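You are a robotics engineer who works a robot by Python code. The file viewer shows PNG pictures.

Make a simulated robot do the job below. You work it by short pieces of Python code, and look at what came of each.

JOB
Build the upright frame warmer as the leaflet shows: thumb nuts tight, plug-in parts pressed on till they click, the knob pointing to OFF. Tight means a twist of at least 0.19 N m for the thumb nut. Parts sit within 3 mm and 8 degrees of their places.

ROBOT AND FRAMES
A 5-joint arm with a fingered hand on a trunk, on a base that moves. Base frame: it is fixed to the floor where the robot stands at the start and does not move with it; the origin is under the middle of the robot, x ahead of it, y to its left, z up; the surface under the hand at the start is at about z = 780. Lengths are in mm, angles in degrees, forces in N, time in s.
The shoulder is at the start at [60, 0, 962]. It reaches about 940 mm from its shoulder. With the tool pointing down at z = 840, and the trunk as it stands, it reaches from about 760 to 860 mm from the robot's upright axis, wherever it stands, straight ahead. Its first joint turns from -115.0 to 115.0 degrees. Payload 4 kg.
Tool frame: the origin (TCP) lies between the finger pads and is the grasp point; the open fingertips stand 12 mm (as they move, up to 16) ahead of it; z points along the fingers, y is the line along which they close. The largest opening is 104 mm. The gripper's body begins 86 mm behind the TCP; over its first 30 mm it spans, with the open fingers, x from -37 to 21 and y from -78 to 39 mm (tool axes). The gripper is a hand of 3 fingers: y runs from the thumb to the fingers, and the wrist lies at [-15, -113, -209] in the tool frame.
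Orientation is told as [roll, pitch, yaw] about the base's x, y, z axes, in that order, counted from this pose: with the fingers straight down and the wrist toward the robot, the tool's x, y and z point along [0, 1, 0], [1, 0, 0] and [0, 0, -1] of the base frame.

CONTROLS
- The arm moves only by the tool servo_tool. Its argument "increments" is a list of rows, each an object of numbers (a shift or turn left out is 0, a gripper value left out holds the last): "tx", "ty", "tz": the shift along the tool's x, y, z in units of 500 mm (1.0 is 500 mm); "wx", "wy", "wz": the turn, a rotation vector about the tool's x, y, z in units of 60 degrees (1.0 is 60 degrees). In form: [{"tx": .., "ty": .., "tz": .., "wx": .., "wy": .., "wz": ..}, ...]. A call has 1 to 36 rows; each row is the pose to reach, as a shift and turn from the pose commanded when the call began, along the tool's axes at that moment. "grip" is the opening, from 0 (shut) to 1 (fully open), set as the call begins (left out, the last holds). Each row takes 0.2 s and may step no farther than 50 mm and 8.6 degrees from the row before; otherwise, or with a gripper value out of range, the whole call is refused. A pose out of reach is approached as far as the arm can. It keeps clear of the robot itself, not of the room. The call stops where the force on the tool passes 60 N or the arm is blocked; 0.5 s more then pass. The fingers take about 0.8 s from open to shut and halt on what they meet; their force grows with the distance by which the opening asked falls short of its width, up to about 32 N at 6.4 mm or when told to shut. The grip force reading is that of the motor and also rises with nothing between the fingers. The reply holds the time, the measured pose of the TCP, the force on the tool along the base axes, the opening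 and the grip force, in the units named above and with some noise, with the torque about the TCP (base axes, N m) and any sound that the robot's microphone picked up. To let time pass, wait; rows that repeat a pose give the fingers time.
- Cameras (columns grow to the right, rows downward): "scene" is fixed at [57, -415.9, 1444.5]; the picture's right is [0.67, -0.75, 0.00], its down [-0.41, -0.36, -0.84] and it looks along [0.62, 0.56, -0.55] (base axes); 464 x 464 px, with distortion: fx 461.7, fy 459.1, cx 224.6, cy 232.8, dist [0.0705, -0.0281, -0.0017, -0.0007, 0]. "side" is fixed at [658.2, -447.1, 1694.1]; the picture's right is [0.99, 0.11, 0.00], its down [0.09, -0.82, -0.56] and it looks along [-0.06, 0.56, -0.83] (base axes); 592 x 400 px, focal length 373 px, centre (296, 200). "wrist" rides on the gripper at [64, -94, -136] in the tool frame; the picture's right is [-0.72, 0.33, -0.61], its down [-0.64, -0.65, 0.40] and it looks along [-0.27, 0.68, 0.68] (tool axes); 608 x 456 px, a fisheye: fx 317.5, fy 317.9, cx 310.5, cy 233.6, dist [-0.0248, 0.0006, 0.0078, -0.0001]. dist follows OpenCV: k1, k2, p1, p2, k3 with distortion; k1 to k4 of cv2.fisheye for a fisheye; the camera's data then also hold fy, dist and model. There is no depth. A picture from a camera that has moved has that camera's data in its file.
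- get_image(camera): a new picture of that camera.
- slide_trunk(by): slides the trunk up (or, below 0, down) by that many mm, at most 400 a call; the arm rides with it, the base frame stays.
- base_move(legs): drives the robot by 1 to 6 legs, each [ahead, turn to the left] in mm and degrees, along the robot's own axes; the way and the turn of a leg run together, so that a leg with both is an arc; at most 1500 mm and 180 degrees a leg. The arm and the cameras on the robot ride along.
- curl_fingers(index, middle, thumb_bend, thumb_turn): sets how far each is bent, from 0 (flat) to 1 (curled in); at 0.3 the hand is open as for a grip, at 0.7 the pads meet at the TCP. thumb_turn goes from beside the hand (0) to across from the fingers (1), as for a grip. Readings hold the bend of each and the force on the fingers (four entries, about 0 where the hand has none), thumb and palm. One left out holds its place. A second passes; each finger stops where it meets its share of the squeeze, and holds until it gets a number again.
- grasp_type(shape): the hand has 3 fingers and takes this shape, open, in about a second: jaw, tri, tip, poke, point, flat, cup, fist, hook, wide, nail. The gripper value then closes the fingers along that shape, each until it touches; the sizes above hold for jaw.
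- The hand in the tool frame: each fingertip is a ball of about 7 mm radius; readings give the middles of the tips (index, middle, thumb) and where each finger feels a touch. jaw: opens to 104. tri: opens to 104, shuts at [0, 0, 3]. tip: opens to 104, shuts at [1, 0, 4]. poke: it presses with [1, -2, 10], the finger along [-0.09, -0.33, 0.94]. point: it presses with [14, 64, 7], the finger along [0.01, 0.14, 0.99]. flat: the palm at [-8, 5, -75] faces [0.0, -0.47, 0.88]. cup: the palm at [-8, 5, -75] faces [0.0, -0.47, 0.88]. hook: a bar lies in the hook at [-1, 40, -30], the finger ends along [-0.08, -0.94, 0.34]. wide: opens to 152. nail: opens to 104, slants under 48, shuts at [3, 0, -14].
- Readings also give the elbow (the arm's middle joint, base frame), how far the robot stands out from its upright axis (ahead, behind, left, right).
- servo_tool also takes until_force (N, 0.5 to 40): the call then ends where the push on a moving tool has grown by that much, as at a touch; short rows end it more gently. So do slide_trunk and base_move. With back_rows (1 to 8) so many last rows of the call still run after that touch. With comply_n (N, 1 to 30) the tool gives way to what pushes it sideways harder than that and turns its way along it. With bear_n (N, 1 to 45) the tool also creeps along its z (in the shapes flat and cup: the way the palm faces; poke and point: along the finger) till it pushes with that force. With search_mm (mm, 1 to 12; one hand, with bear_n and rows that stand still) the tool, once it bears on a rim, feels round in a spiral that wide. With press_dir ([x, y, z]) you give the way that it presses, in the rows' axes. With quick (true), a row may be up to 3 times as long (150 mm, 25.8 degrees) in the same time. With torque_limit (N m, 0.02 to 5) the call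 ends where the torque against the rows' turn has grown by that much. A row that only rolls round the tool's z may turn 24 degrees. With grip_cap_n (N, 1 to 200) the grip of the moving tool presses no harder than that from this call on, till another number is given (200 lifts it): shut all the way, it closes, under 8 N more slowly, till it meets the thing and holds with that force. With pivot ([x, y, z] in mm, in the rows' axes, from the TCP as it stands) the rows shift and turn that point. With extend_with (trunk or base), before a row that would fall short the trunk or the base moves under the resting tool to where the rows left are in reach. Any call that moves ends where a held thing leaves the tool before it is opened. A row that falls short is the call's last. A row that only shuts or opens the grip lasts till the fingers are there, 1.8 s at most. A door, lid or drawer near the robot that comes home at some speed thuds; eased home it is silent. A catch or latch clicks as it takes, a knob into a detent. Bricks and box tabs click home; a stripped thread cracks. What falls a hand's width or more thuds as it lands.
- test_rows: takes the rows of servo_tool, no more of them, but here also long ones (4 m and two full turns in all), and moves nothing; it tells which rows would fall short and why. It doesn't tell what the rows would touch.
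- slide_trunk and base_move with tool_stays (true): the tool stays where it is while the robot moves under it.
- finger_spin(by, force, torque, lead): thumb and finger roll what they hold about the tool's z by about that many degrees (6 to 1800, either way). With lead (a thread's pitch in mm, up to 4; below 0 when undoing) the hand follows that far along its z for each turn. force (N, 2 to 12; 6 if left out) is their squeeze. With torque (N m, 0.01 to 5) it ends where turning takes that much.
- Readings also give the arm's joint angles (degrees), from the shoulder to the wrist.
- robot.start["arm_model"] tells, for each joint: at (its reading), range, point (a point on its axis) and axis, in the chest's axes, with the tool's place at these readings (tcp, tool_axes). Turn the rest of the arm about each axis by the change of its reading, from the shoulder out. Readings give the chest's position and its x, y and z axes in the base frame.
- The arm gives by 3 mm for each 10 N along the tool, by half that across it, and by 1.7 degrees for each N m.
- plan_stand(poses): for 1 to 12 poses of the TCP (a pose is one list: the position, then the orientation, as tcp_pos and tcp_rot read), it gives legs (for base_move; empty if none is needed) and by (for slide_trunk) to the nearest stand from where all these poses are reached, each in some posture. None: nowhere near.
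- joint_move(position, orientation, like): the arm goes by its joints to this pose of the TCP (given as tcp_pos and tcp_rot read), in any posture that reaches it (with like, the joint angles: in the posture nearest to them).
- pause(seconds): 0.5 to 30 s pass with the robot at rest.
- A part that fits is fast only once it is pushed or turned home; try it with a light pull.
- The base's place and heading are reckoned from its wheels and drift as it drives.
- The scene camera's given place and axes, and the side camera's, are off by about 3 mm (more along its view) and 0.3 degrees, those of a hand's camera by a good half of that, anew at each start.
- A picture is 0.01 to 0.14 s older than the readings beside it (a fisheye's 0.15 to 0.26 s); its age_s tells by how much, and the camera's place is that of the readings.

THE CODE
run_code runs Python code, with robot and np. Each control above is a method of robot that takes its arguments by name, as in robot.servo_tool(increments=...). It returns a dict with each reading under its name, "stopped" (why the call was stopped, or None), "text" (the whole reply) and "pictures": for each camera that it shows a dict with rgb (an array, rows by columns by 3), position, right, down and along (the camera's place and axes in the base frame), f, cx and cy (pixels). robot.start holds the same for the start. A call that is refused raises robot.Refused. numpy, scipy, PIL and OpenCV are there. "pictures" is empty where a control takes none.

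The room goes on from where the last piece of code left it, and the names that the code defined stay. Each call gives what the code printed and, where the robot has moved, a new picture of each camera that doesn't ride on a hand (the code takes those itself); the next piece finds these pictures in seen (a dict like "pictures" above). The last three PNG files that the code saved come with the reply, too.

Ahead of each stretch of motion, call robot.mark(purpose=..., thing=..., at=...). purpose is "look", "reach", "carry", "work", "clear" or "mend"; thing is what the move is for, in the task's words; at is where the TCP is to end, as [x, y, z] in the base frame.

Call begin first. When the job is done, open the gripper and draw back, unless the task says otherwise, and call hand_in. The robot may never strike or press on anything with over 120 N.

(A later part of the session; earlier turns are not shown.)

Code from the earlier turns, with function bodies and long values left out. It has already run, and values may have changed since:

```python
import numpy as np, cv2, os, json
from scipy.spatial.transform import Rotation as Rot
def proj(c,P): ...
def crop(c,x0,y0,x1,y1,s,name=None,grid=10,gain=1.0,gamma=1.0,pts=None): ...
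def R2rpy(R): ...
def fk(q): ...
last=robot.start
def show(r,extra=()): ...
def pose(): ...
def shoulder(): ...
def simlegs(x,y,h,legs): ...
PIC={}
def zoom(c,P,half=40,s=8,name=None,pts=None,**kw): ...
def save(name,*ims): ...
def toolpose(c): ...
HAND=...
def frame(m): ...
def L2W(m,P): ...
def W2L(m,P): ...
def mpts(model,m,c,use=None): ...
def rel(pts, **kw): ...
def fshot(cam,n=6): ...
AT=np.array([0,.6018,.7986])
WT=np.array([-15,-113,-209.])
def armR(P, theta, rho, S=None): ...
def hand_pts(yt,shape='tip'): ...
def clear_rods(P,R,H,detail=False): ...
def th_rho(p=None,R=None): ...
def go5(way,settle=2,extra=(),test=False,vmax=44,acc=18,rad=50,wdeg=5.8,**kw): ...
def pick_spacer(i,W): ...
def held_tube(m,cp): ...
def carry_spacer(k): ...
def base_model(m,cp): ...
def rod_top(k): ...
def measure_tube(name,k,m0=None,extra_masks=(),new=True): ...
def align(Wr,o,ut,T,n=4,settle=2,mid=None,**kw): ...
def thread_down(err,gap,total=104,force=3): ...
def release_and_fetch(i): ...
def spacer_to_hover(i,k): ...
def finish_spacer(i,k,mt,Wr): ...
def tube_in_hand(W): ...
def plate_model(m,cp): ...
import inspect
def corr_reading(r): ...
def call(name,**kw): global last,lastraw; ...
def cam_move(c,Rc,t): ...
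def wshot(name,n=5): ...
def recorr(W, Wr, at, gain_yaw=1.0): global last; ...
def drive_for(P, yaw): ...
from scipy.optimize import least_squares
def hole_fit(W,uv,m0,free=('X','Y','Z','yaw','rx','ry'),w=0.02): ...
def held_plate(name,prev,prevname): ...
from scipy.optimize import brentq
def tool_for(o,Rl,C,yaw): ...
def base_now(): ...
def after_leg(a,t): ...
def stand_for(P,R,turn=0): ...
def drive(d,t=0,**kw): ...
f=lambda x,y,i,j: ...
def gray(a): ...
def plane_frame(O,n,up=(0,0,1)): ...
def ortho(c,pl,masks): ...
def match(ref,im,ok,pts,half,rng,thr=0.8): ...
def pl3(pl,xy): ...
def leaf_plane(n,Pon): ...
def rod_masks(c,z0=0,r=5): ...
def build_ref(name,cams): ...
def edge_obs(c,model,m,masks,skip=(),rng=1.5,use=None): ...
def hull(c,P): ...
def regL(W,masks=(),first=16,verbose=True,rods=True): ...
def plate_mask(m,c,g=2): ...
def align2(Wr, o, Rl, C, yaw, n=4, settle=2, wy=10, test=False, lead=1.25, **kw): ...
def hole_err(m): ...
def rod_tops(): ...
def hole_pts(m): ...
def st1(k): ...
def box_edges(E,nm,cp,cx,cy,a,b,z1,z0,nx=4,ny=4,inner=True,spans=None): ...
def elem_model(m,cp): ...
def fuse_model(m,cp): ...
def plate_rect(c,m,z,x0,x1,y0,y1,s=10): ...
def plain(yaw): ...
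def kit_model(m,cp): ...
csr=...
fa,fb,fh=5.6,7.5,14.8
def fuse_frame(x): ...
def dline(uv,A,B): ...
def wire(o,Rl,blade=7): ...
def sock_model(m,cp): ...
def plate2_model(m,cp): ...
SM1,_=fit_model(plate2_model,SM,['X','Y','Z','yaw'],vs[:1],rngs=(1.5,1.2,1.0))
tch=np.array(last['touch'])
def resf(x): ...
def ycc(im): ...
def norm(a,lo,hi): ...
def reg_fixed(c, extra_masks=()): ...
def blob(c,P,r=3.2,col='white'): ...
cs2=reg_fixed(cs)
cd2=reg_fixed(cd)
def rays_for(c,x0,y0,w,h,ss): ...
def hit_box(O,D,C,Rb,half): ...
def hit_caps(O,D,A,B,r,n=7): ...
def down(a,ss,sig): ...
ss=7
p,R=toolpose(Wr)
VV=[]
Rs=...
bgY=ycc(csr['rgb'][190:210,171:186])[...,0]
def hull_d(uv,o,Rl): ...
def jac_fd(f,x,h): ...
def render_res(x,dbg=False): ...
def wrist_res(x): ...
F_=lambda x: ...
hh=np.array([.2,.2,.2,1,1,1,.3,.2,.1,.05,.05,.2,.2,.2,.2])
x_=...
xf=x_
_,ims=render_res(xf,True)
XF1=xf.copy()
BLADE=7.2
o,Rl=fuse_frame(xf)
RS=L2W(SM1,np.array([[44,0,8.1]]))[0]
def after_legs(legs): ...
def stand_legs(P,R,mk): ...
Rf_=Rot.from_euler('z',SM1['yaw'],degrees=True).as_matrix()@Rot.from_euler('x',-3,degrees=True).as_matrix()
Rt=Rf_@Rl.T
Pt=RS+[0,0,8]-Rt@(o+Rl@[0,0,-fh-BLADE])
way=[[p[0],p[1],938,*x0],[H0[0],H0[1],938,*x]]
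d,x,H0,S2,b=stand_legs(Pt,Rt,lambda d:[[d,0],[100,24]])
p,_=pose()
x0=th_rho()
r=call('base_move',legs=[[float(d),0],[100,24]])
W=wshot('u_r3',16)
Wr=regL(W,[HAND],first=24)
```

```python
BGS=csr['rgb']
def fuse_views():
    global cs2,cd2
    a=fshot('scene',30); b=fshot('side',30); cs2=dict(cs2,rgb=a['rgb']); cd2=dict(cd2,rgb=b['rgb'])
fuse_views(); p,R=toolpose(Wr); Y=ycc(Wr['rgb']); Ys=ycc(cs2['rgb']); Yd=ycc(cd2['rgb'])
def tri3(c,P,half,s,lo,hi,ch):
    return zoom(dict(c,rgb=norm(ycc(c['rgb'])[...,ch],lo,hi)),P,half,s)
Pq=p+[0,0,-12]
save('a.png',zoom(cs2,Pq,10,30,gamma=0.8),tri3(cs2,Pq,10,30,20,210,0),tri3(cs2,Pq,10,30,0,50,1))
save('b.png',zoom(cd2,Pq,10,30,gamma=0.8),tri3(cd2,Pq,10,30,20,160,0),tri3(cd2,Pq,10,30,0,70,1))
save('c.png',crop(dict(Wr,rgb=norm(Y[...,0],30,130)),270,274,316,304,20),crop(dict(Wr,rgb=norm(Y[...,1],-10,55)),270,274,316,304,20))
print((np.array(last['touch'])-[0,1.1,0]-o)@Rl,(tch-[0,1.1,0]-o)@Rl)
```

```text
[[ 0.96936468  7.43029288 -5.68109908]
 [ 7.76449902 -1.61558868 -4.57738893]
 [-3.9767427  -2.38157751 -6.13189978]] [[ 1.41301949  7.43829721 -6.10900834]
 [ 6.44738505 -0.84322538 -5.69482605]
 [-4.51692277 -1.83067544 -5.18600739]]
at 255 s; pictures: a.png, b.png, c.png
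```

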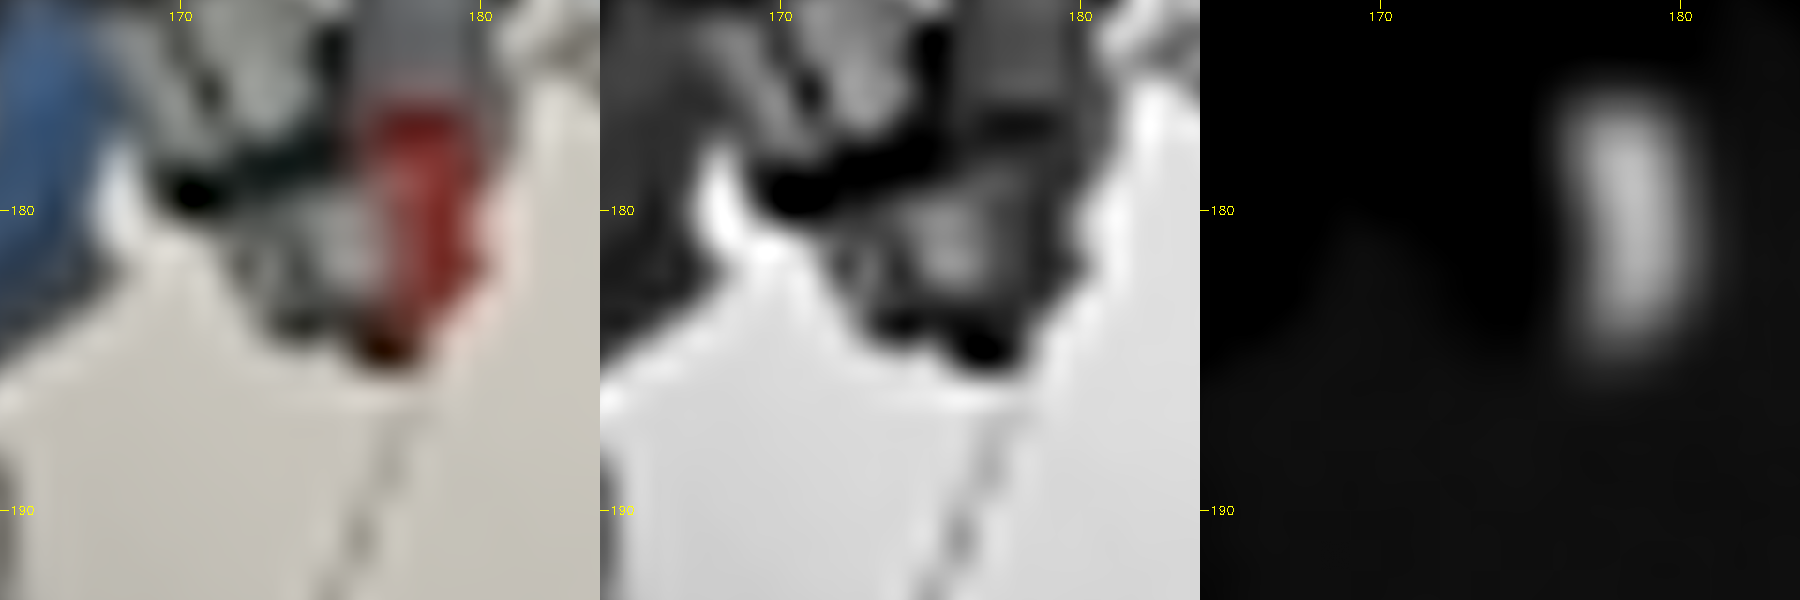

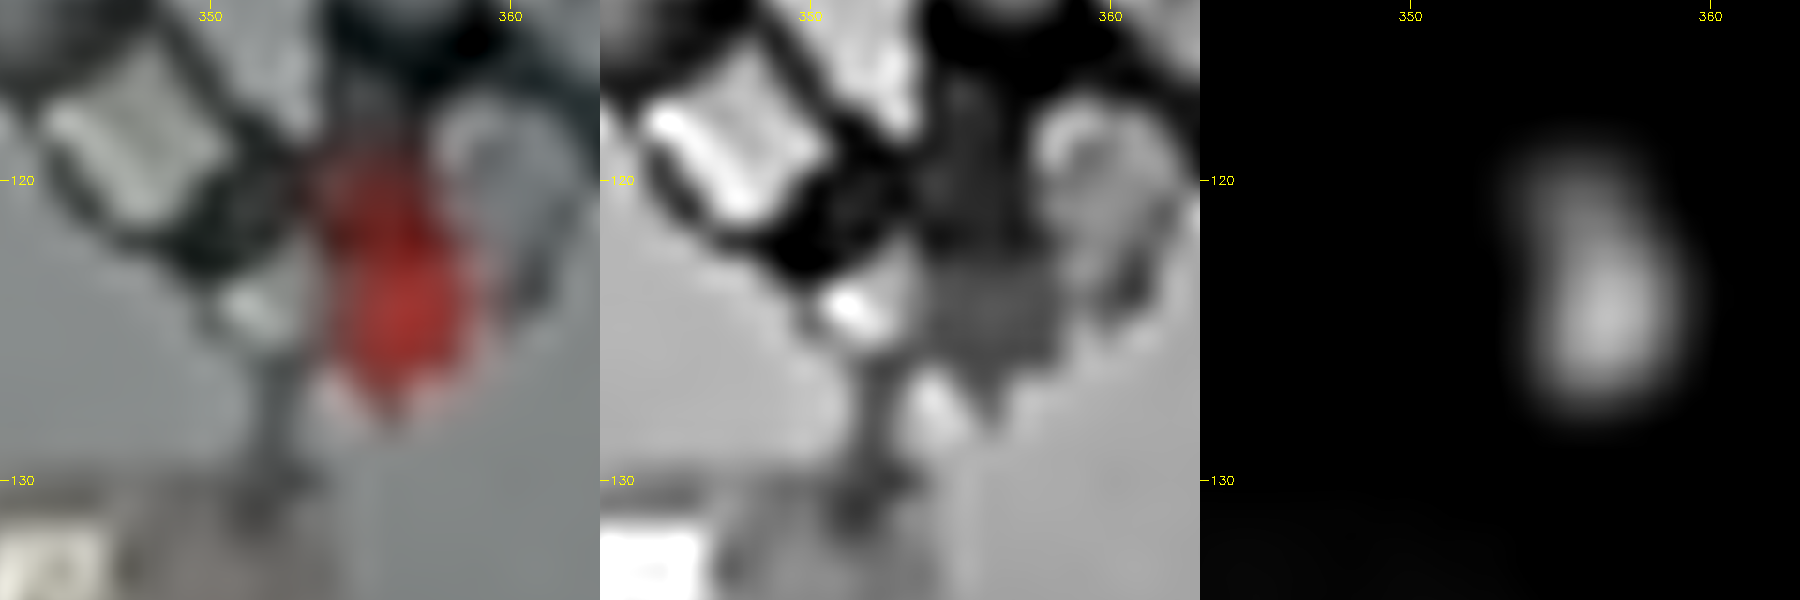

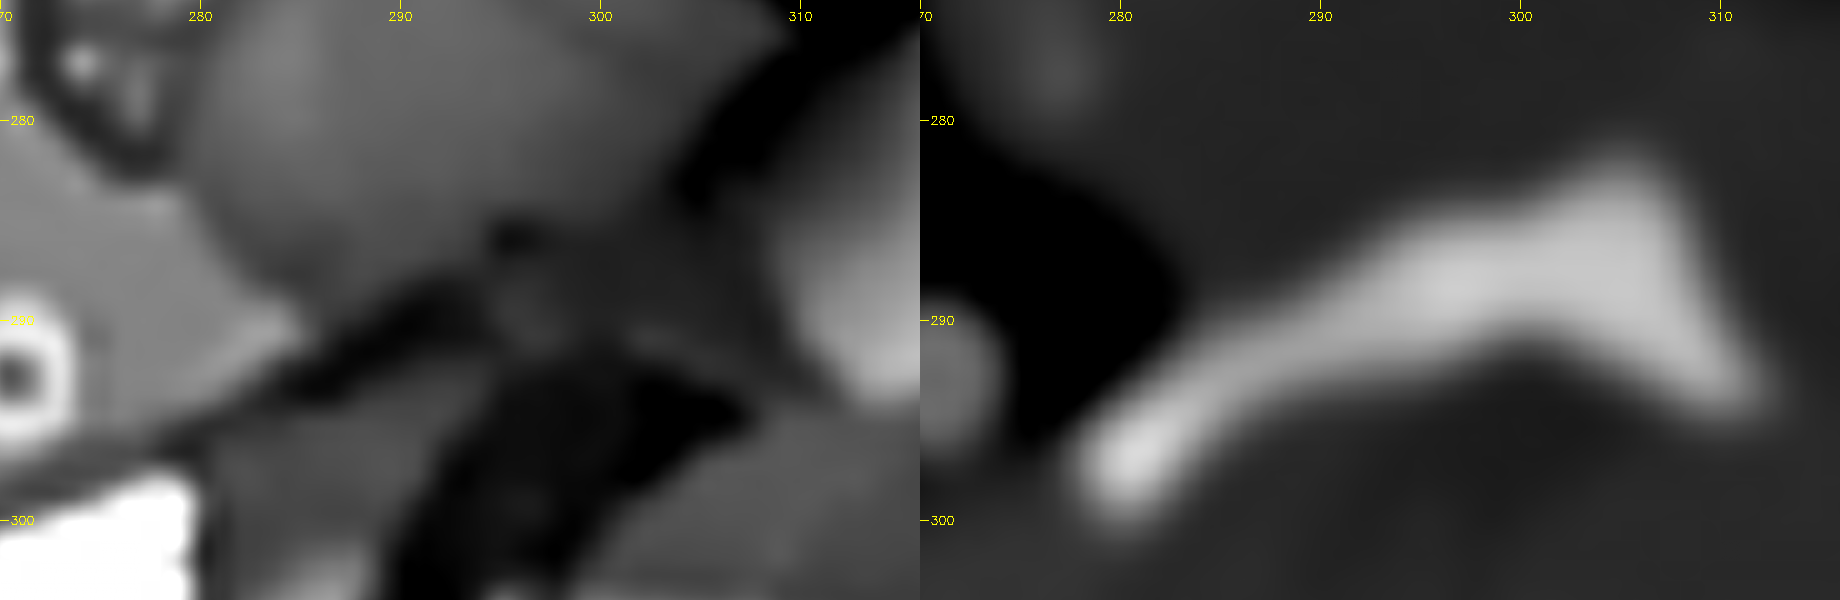

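```python
def make_fuse_fit(Wr,cams,bgs,ymasks,sil,back,hl,x0,withsock=True):
    p,R=toolpose(Wr); tips=np.array(last['fingertips']); tch=np.array(last['touch']); JN=tips+np.array([[0,11,-12],[0,11,-12],[0,-12,-13]]); VV=[]; Os,Rs=frame(SM1)
    for c,bg,ym in zip(cams,bgs,ymasks):
        uv=proj(c,p+[0,0,-13]); box=(int(uv[0])-7,int(uv[1])-9,15,19); D=rays_for(c,*box,ss); O=np.asarray(c['position'])
        tf=np.min([hit_caps(O,D,p+R@a,p+R@b,r_) for a,b,r_ in zip(tips,JN,(7,7,7.5))],0); sl=np.s_[box[1]:box[1]+box[3],box[0]:box[0]+box[2]]
        yy,xx=np.mgrid[sl]; VV.append((c,O,D,tf,ycc(c['rgb'][sl]),ycc(bg[sl])[...,0] if bg is not None else np.ones(xx.shape)*130,ym(xx,yy)))
    def rr(x,dbg=False):
        o,Rl=fuse_frame(x); Rw=R@Rl; out=[]; ims=[]
        for j,(c,O,D,tf,I,bg,mk) in enumerate(VV):
            Oj=O+x[11+2*j]*np.asarray(c['right'])+x[12+2*j]*np.asarray(c['down'])
            tb,ax=hit_box(Oj,D,p+R@o+Rw@[0,0,-fh/2],Rw,[fa,fb,fh/2]); tl,_=hit_box(Oj,D,p+R@o+Rw@[0,0,-fh-x[6]/2],Rw,[0.7,x[7],x[6]/2])
            ts,axs=hit_box(Oj,D,L2W(SM1,np.array([[44,0,4.05]]))[0],Rs,[4.1,7,4.05])
            tm=np.minimum(np.minimum(tb,tl),np.minimum(tf,ts)); hit=np.isfinite(tm)
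            Lf=[hit&(tm==tb)&(ax==k) for k in range(3)]; L=Lf+[hit&(tm==ts)&(axs==k) for k in range(3)]+[hit&(tm==tl)]
            A_=np.stack([down(l,ss,x[9+j]) for l in L]+[np.ones(I.shape[:2])],-1).reshape(-1,8); y=I[...,1].ravel()
            lam=np.array([.1]*6+[.5,.05]); co=np.linalg.lstsq(np.vstack([A_,np.diag(lam)]),np.r_[y,lam*np.array([45]*6+[12,0])],rcond=None)[0]; out.append((A_@co-y)/5); ims.append((I[...,1],(A_@co).reshape(I.shape[:2])))
            cv_=[down(l,ss,0.35) for l in Lf+[hit&(tm==tl),hit&(tm==tf)]]; sh=(0.55,0.35)[j]; shp=lambda a:a+sh*(a-cv2.GaussianBlur(a,(0,0),1.0))
            cv_=[shp(a) for a in cv_]; B_=np.stack(cv_+[bg*(1-sum(cv_))],-1); lam=np.array([.3,.3,.3,.5,.5,30])
            co=np.linalg.lstsq(np.vstack([B_[mk],np.diag(lam)]),np.r_[I[...,0][mk],lam*np.array([55,60,40,55,70,1])],rcond=None)[0]; mod=B_@co
            out.append((mod-I[...,0])[mk]/12); ims.append((I[...,0]/4,np.where(mk,mod,mod*0.6)/4))
            if dbg: print(co.round(1))
        return (out,ims) if dbg else np.concatenate(out)
    def wr(x):
        o,Rl=fuse_frame(x); C=lambda a,b,c:o+Rl@np.array([a*fa,b*fb,-c*fh]); r=[]
        for uv in back:
            d_=hull_d(uv,o,Rl); r.append(d_/0.4 if d_<0 else d_/0.8)
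        for uv in sil: r.append((hull_d(uv,o,Rl)-0.15)/0.35)
        if hl is not None: r.append(dline(hl,C(-1,1,0),C(-1,-1,0))/0.8)
        r.append(x[8]/0.4); L=(tch-[0,1.1,0]-o)@Rl
        r+=[(L[1,0]-L[1,0]*0+L[2,0])/2/1.0,(L[0,1]-fb+0.3)/1.2,(x[6]-7.2)/0.5,(x[7]-3.55)/0.25,(x[9]-1.08)/.05,(x[10]-1.3)/.05]+list((x[11:15]-XF1[11:15])/0.3)
        return np.array(r)
    F_=lambda x:np.concatenate([wr(x),rr(x)]); hh=np.array([.2,.2,.2,1,1,1,.3,.2,.1,.05,.05,.2,.2,.2,.2])
    s=least_squares(F_,x0,jac=lambda x:jac_fd(F_,x,hh),max_nfev=25); x_=s.x; o,Rl=fuse_frame(x_)
    print(round(s.cost,1),x_.round(2),np.sqrt(np.diag(np.linalg.inv(s.jac.T@s.jac)))[:6].round(2)); print(wr(x_).round(1))
    print('in plate frame',Rot.from_matrix(Rs.T@R@Rl).as_euler('xyz',degrees=True).round(1),'blade tip',W2L(SM1,p+R@(o+Rl@[0,0,-fh-x_[6]])).round(2))
    _,ims=rr(x_,True); a=[np.vstack([cv2.resize(norm(a,-5,65),None,fx=20,fy=20,interpolation=cv2.INTER_CUBIC) for a in pr]) for pr in ims]
    save('a.png',*a,crop(Wr,268,272,322,322,14,gamma=0.7,pts=p+wire(o,Rl)@R.T))
    return x_
BGD=cd2['rgb']
XF2=make_fuse_fit(Wr,(cs2,cd2),(BGS,None),(lambda x,y:((x>=176)&(y>=184)&(y<=187))|((x>=178)&(y>=180)&(y<=187)),lambda x,y:(x>=354)&(x<=358)&(y>=121)&(y<=129)|((x>=358)&(y>=126)&(y<=129))),
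    sil=[(280,294.6),(283,292.6),(287,290.5),(291,288),(278.6,298)],back=[(308,285),(309,288),(310.5,291.5)],hl=(296,289.5),x0=XF1)
```

```text
89.7 [-3.78  2.72 -1.8   7.3  -2.38 23.77  6.67  3.43  0.    1.07  1.22  0.1  -0.33  0.29  0.57] [0.3  0.36 0.29 1.13 1.39 1.17]
[-0.9  0.7  1.6 -1.1 -0.7  1.2  1.7 -0.6  1.5  0.   1.2  0.8 -1.1 -0.5 -0.3 -1.7  0.9 -1.4 -0.8  1. ]
in plate frame [-5.8 -3.7  7.8] blade tip [44.62 -2.63 65.35]
[58.4 64.8 39.7 32.7 86.7  1. ]
[95.8 67.3 43.4 49.4 63.8  0.9]
at 255 s; pictures: a.png
```

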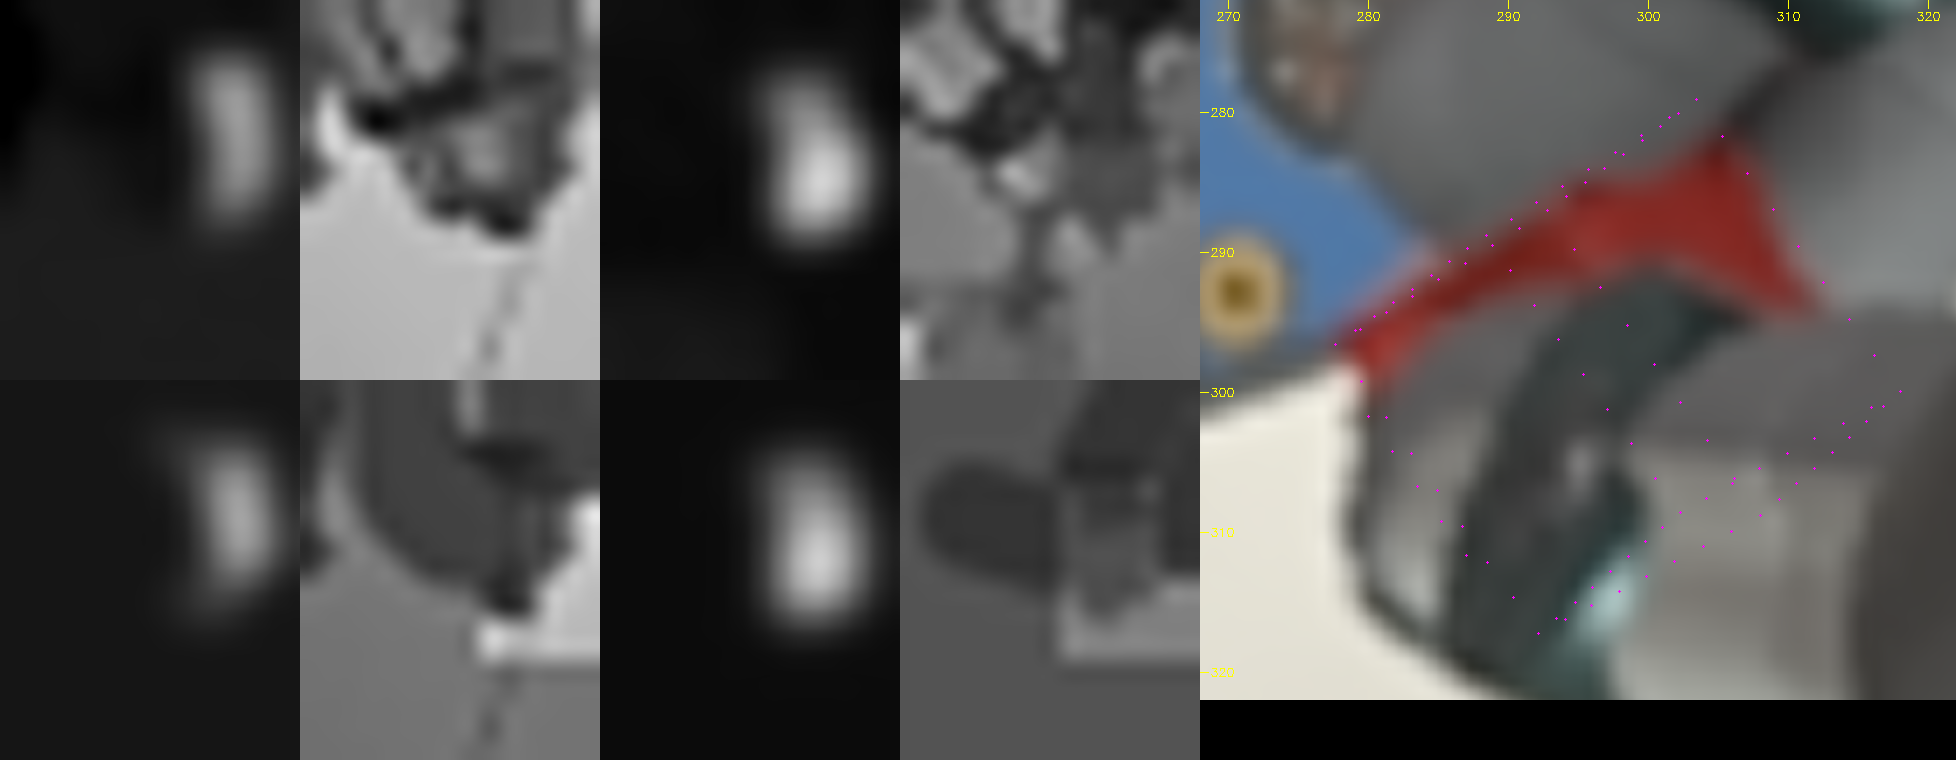

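```python
src=inspect.getsource(make_fuse_fit)
src=src.replace("uv=proj(c,p+[0,0,-13])","uv=proj(c,p+R@(fuse_frame(x0)[0]+fuse_frame(x0)[1]@[0,0,-11]))").replace("out.append((A_@co-y)/5)","out.append((A_@co-y)/WC)").replace("out.append((mod-I[...,0])[mk]/12)","out.append((mod-I[...,0])[mk]/(12,7)[j])")
exec(src)
for WC in (6,12):
    XF2=make_fuse_fit(Wr,(cs2,cd2),(BGS,None),(lambda x,y:((x>=176)&(y>=184)&(y<=187))|((x>=178)&(y>=180)&(y<=187)),lambda x,y:(x>=354)&(x<=358)&(y>=121)&(y<=129)|((x>=358)&(x<=359)&(y>=126)&(y<=129))),
    sil=[(280,294.6),(283,292.6),(287,290.5),(291,288),(278.6,298)],back=[(308,285),(309,288),(310.5,291.5)],hl=(296,289.5),x0=XF2)
```

```text
83.8 [-3.77  2.57 -1.86  6.36 -2.16 24.02  6.87  3.5   0.    1.08  1.25  0.17 -0.32  0.14  0.89] [0.22 0.31 0.27 1.22 1.01 1.18]
[-0.8  0.7  1.6 -0.8 -0.5  1.3  1.8 -0.9  1.7  0.   1.3  0.8 -0.7 -0.2 -0.  -1.   1.1 -1.3 -1.3  2. ]
in plate frame [-5.4 -4.5  7.6] blade tip [44.79 -2.52 65.2 ]
[56.6 63.9 39.3 32.8 82.   1. ]
[69.9 66.9 43.4 44.7 63.9  0.9]
62.2 [-3.78  2.57 -1.85  6.36 -2.16 24.01  6.86  3.5   0.    1.08  1.27  0.18 -0.33  0.14  0.89] [0.25 0.35 0.29 1.31 1.15 1.3 ]
[-0.8  0.7  1.6 -0.9 -0.5  1.3  1.8 -0.9  1.7  0.   1.3  0.8 -0.7 -0.2 -0.  -0.6  1.2 -1.4 -1.3  2.1]
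in plate frame [-5.4 -4.5  7.7] blade tip [44.79 -2.52 65.2 ]
[56.5 63.9 39.3 32.8 82.5  1. ]
[69.  66.9 43.4 44.6 63.9  0.9]
at 255 s; pictures: a.png
```

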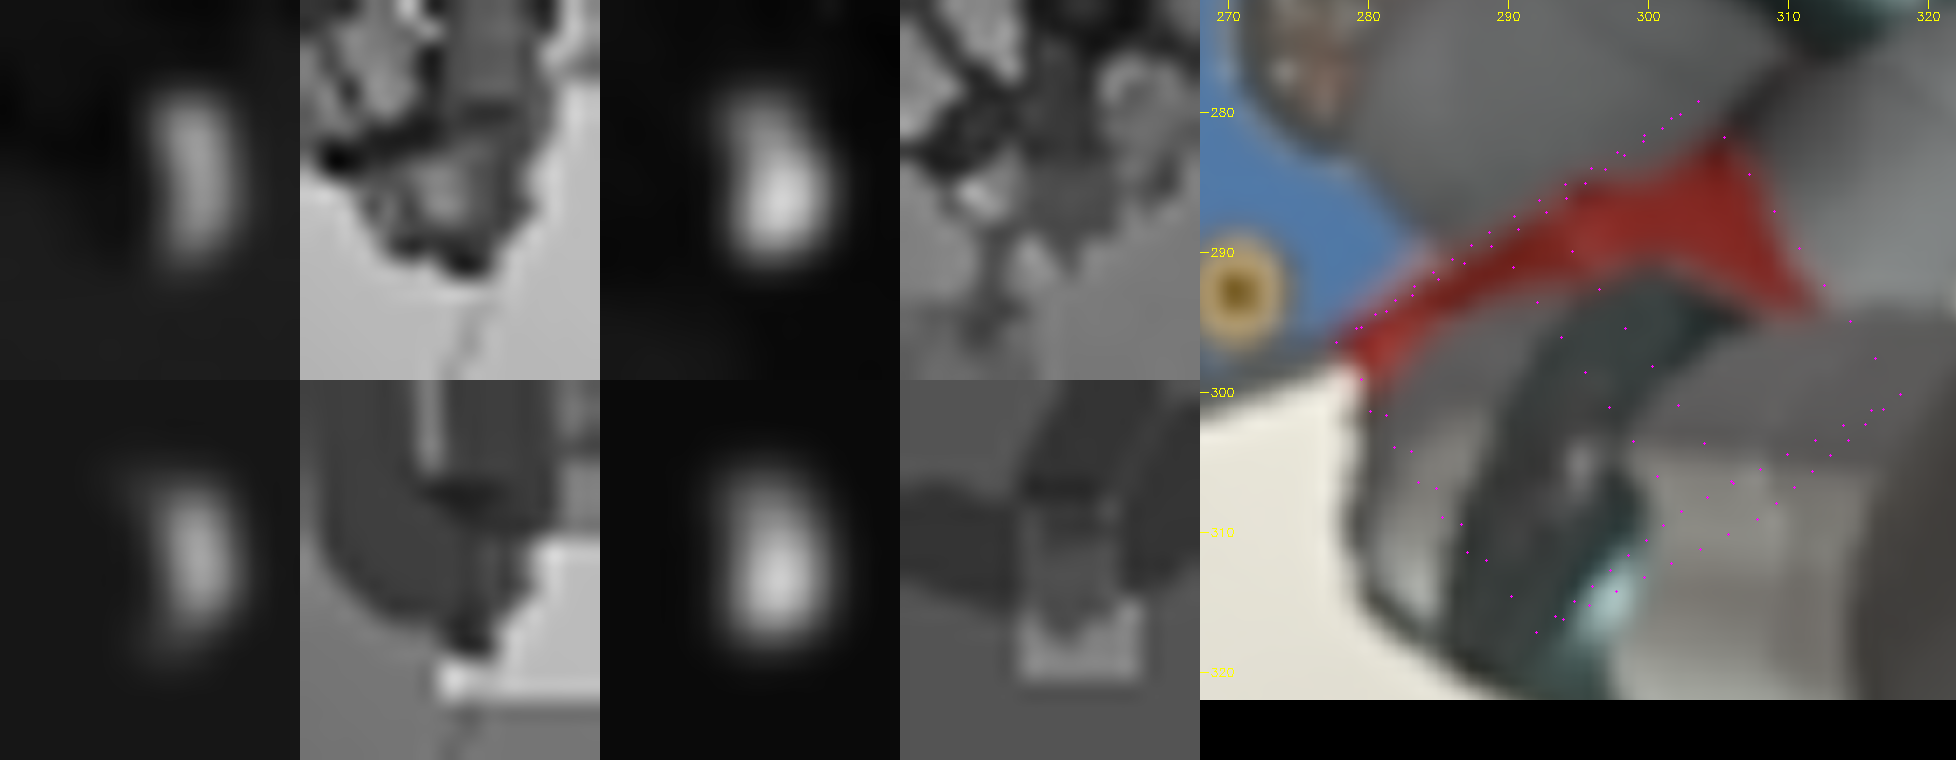

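```python
xg=XF2.copy(); xg[3:6]=[6.8,-2,25.5]; o,Rl=fuse_frame(xg); BLADE=7.0
otip=fuse_frame(XF2)[0]+fuse_frame(XF2)[1]@[0,0,-fh-BLADE]
robot.mark(purpose='carry',thing='fuse',at=[738,348,885])
align2(Wr,otip,Rl,RS+[0,0,3.5],SM1['yaw'],n=4,wy=1.5)
print(last['finger forces'])
W=wshot('u_r4',16); Wr=regL(W,[HAND],first=12); fuse_views()
p,R=toolpose(Wr); Y=ycc(Wr['rgb']); Pq=p+[0,0,-16]
print('tip',W2L(SM1,p+R@otip))
save('a.png',zoom(cs2,Pq,10,24,gamma=0.8),tri3(cs2,Pq,10,24,20,210,0),zoom(cd2,Pq,10,24,gamma=0.8),tri3(cd2,Pq,10,24,20,160,0))
save('b.png',crop(Wr,258,274,318,324,15,gamma=0.7),crop(dict(Wr,rgb=norm(Y[...,0],20,130)),258,274,318,324,15))
```

```text
aim: th,rho [44.17  0.19] part [-0.45 -0.22  7.25] shift [  0.74   1.66 -52.86]
stopped=None | time=256.8 | tcp_pos=[736.8, 348.8, 885.8] | tcp_rot=[-0.1, -7.1, 32.85] | contact_force=[-0.6, -0.4, -0.1] | ft_torque=[0.01, 0.01, -0.02] | gripper_width=2.6 | grip_force=10.5
   > mean force: [0.21, -0.03, -0.09]
   > touch: [[2.3, 6.7, 3.9], [-7.5, 8.9, 4.4], [-2.6, -2.3, 3.1]]
   > joints allow a turn about the tool's z of: [0.0, 0.0]
[5.3, 8.2, 0.0, 0.1, 7.8, 0.0]
u_r4 tool by camera [736.4 348.4 886.1] [-0.07 -6.99 32.83]
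regL {'leaf': 104, 'panel': 19} med 0.03 adj [ 1.41  0.59  0.54 -0.08  0.07  0.06] sd [0.02 0.01 0.05] tool [737.81 348.96 886.64] [-0.1  -6.89 32.89]
tip [44.48073294 -0.16244869 12.42862228]
at 257 s; pictures: scene, side, a.png, b.png
```

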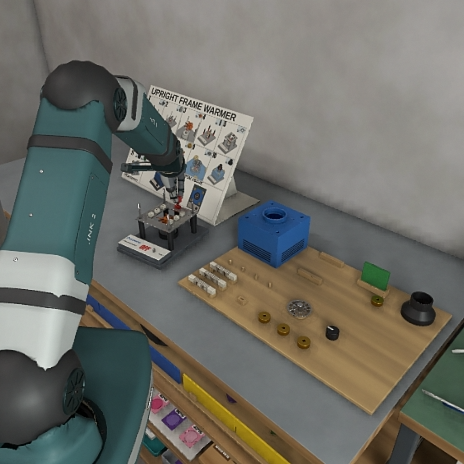

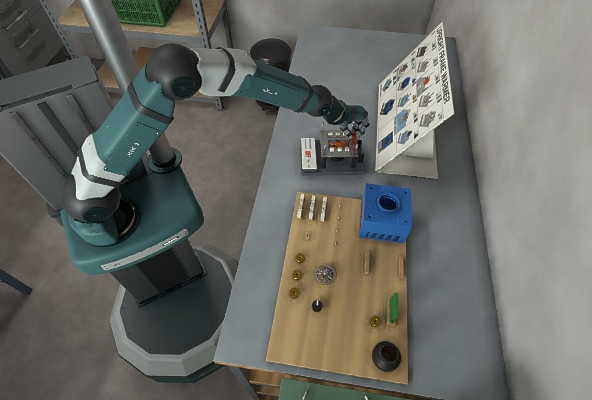

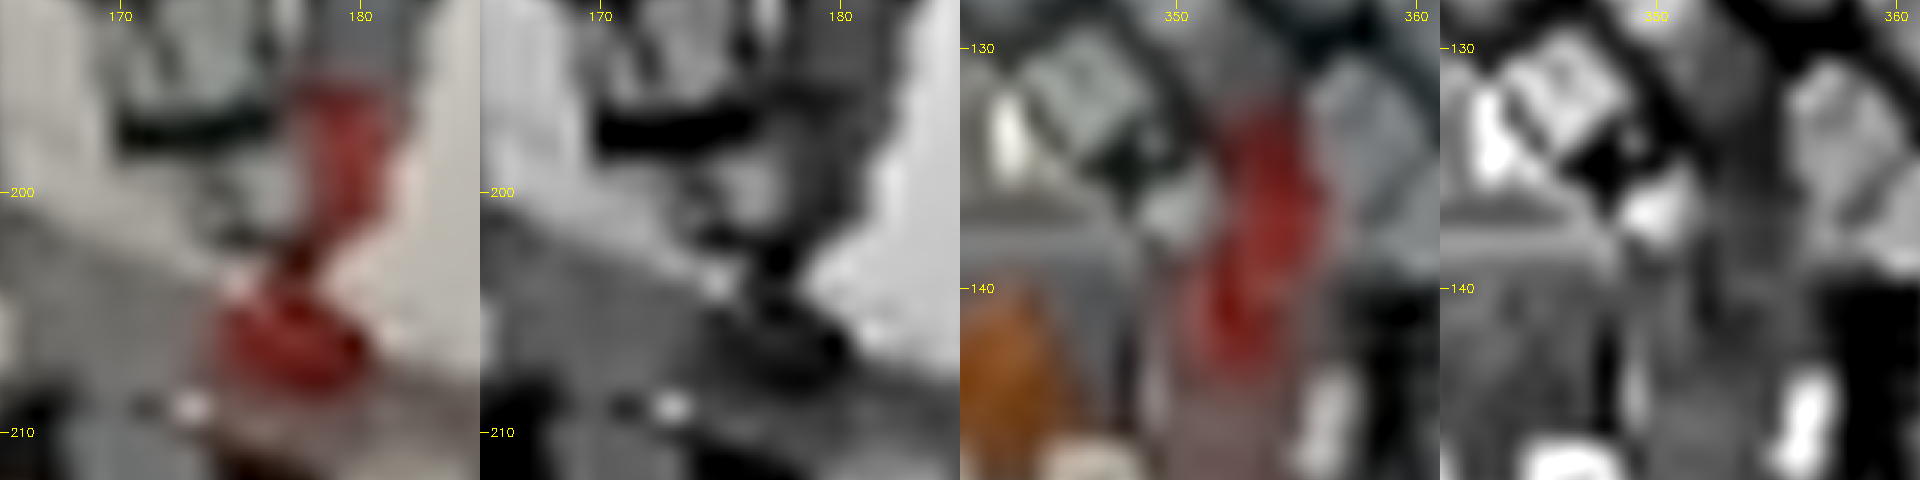

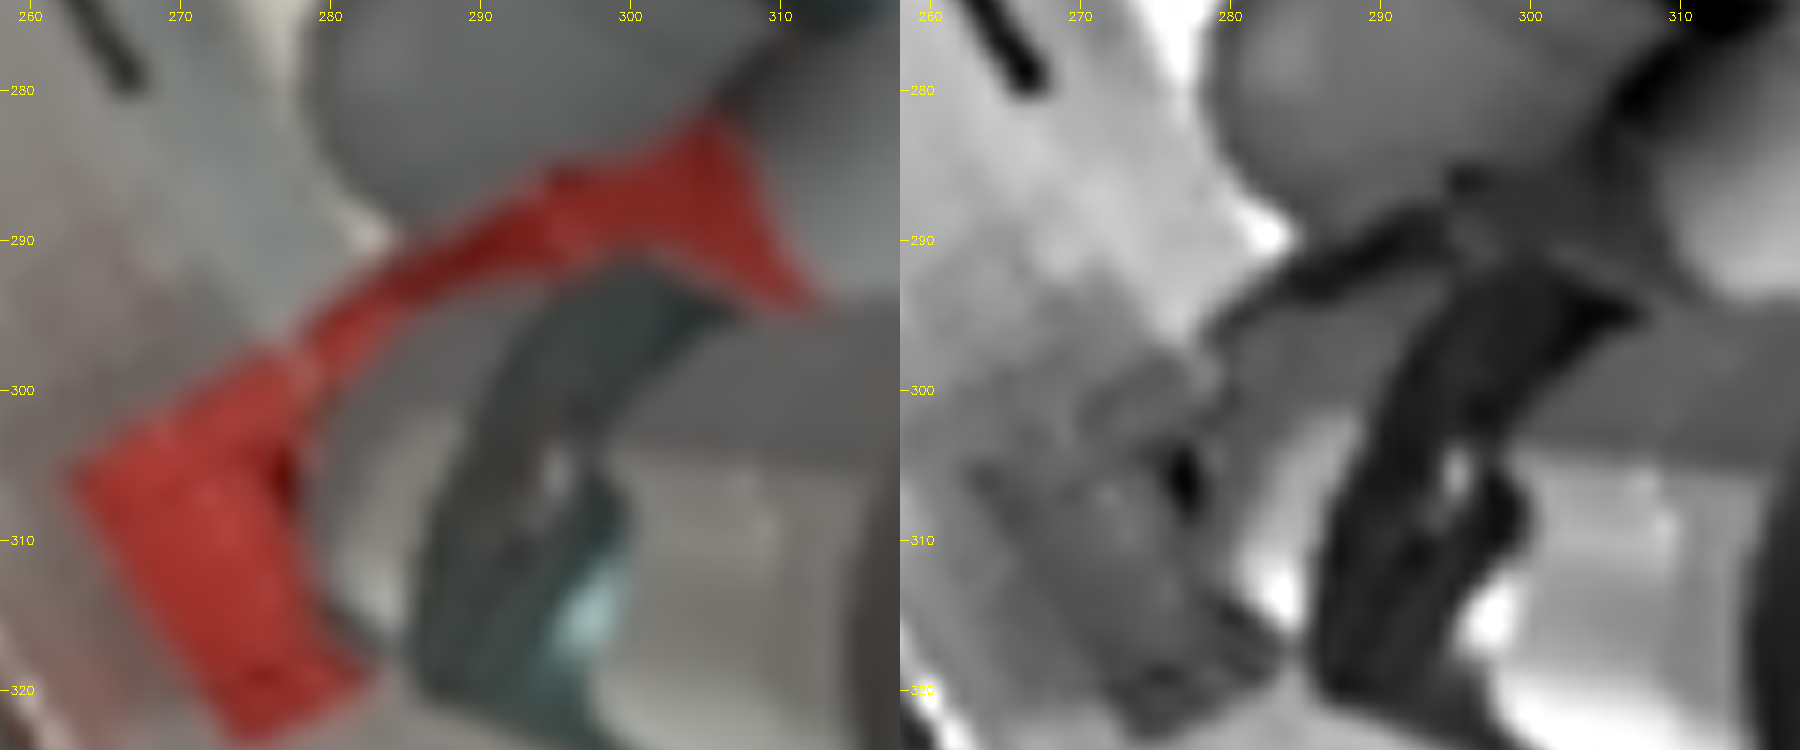

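```python
WC=5
XF3=make_fuse_fit(Wr,(cs2,cd2),(BGS,BGD),(lambda x,y:((x>=176)&(x<=183)&(y>=202)&(y<=204))|((x>=179)&(x<=183)&(y>=199)&(y<=204)),lambda x,y:(x>=352)&(x<=356)&(y>=136)&(y<=141)),
    sil=[(280,294.4),(283,292.4),(287,290.4),(291,288),(278.6,298)],back=[(308,285),(309,288),(310.5,291.5)],hl=(296,289.5),x0=XF2)
p,R=toolpose(Wr); o2,Rl2=fuse_frame(XF2)
Pw=np.vstack([p+wire(o2,Rl2)@R.T,mpts(sock_model,SM1,cd2)])
save('b.png',zoom(cs2,Pq,10,40,gamma=0.8,pts=Pw),zoom(cd2,Pq,10,40,gamma=0.8,pts=Pw))
```

```text
76.6 [-4.44  3.56 -0.93 11.9  -0.62 24.95  7.54  3.6   0.    1.12  1.29 -0.09  0.16  0.77  0.2 ] [0.23 0.31 0.26 1.58 0.95 1.18]
[-1.4  0.3  1.2 -1.2 -1.   0.9  1.2 -0.1 -0.1  0.  -0.   0.   0.7  0.2  0.9 -0.2  0.2  0.3  0.8 -0.2]
in plate frame [-0.3  5.1  0.5] blade tip [43.53 -0.18 11.18]
[43.4 58.1 39.3 37.3 48.7  1. ]
[23.9 56.4 44.1 56.9 72.5  0.8]
at 257 s; pictures: a.png, b.png
```

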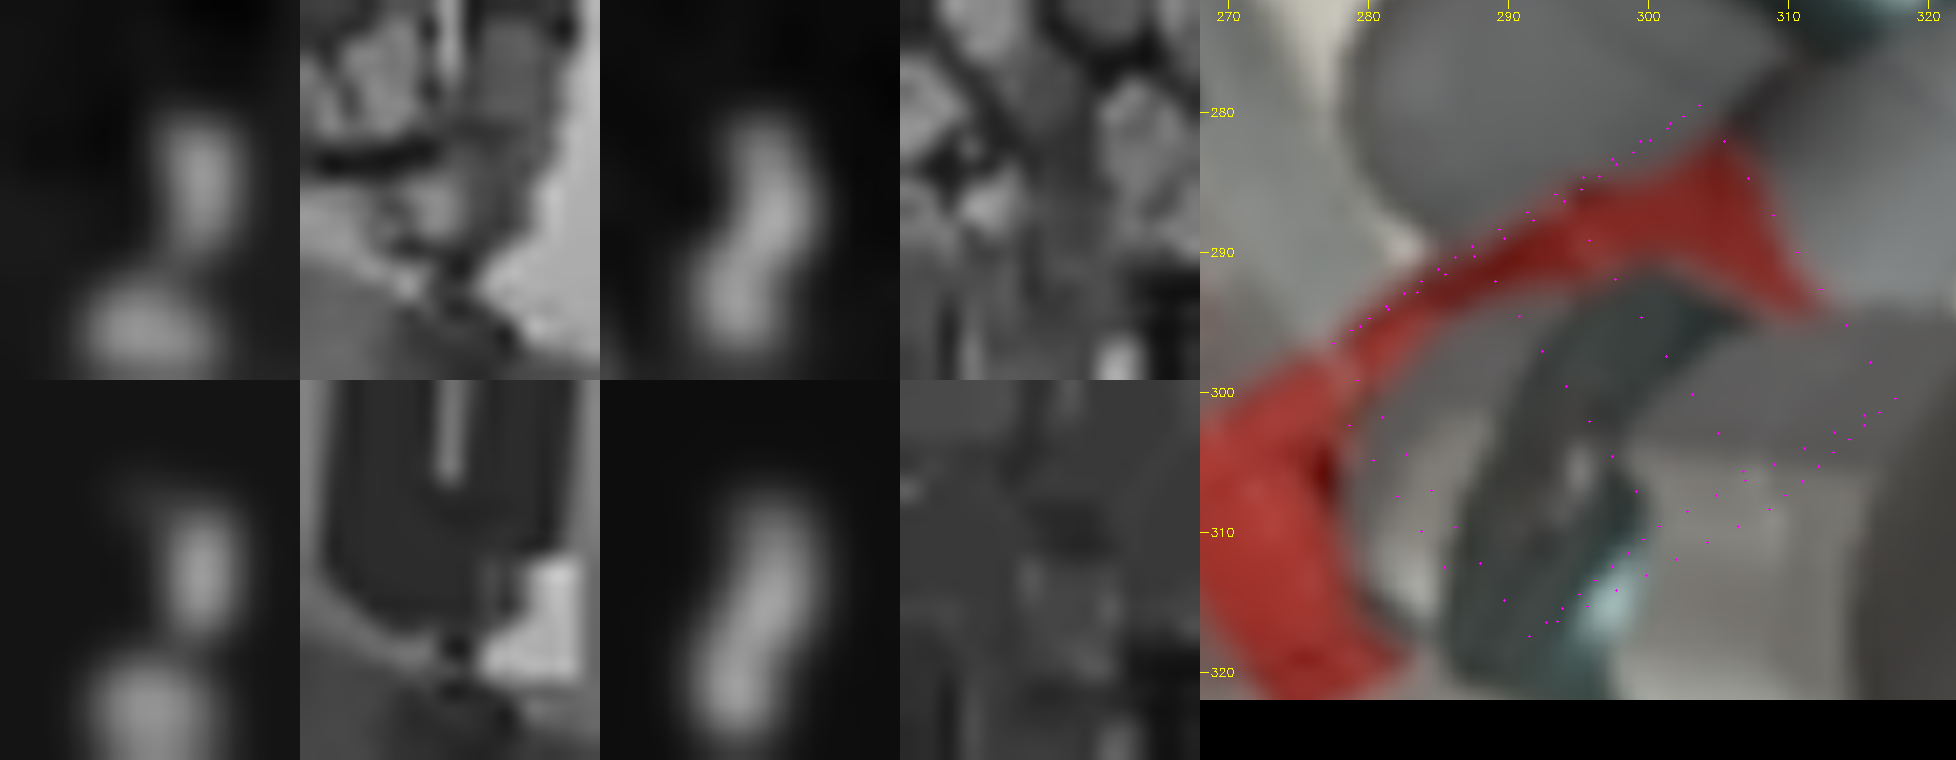

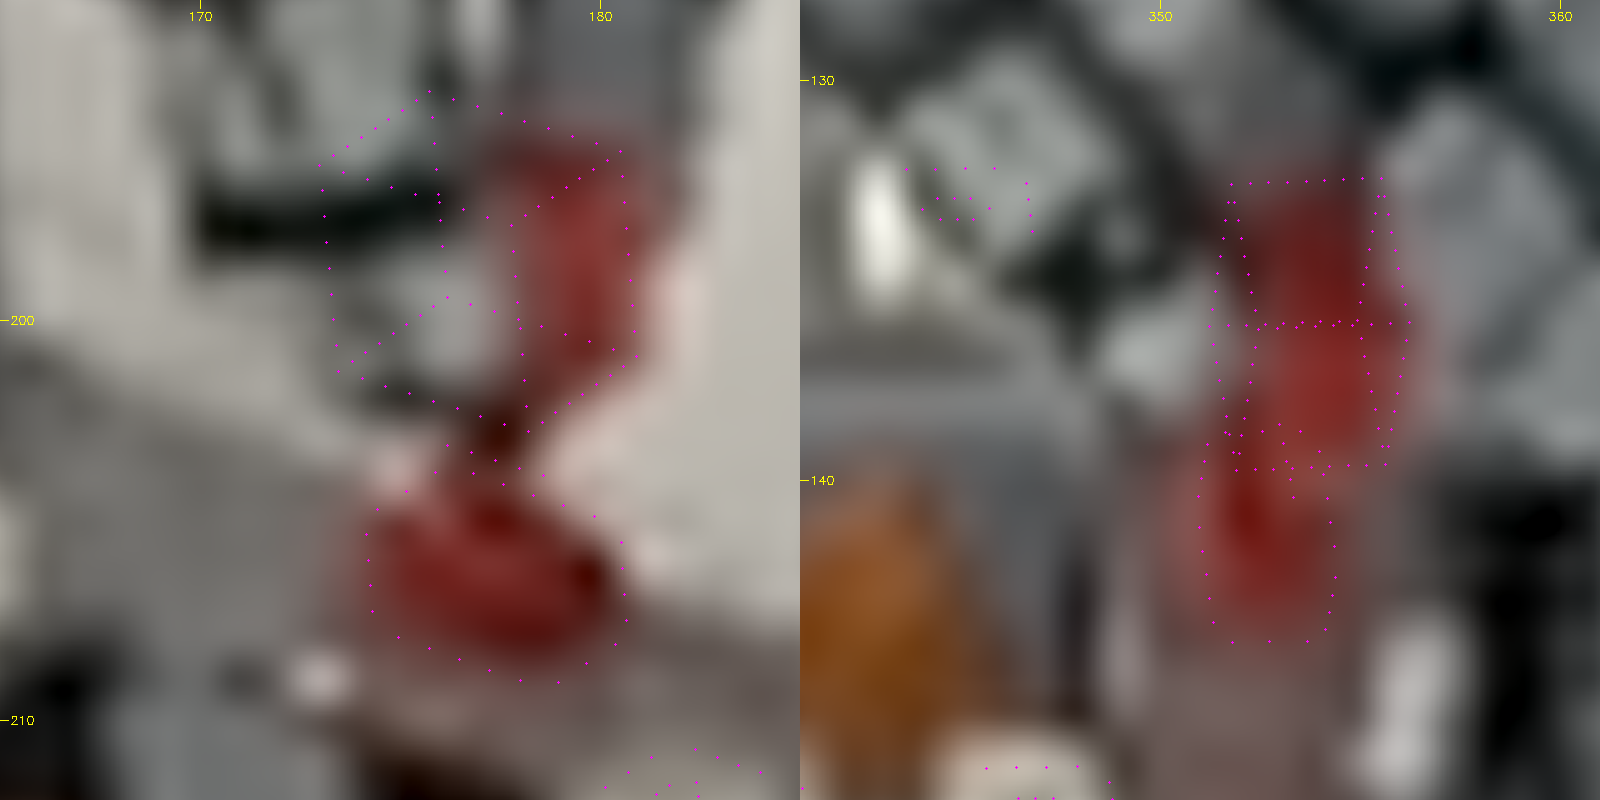

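```python
z0=pose()[0][2]
rel([[-0.2,0.1,-z] for z in np.arange(1,11.1,1.0)],until_force=2.0,extra=['finger forces']); print('down',z0-pose()[0][2])
W=wshot('u_r5',12); Wr=regL(W,[HAND],first=12); fuse_views()
p,R=toolpose(Wr); Pq=p+[0,0,-14]
print('tip',W2L(SM1,p+R@otip))
save('a.png',zoom(cs2,Pq,10,24,gamma=0.8),tri3(cs2,Pq,10,24,20,210,0),zoom(cd2,Pq,10,24,gamma=0.8),tri3(cd2,Pq,10,24,20,160,0))
save('b.png',crop(PIC['u_r4'],258,274,318,324,15,gamma=0.7),crop(Wr,258,274,318,324,15,gamma=0.7))
```

```text
stopped=stopped in row 7: the force on the tool changed by as much as was asked; the commanded pose now lies on the row's line, as far along as the tool got | time=258.7 | tcp_pos=[736.5, 350.2, 880.6] | tcp_rot=[0.0, -7.1, 32.85] | contact_force=[-0.9, -0.7, 0.9] | ft_torque=[-0.02, -0.03, -0.05] | gripper_width=2.6 | grip_force=10.9 | finger forces=[5.2, 8.3, 0.0, 0.0, 8.5, 0.0]
   > touch: [[2.4, 7.1, 4.5], [-7.9, 9.0, 4.0], [-3.2, -1.8, 3.3]]
   > joints allow a turn about the tool's z of: [0.0, 0.0]
   > stopped in row 7: the force on the tool changed by as much as was asked; the commanded pose now lies on the row's line, as far along as the tool got
down 5.199999999999932
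u_r5 tool by camera [736.6 349.  882.6] [-0.13 -7.   32.89]
regL {'leaf': 105, 'panel': 18} med 0.031 adj [ 1.32 -0.58 -0.39 -0.05  0.07 -0.02] sd [0.02 0.01 0.05] tool [737.89 348.41 882.17] [-0.13 -6.91 32.87]
tip [44.49398044 -0.72412755  7.96276955]
at 259 s; pictures: scene, side, a.png, b.png
```

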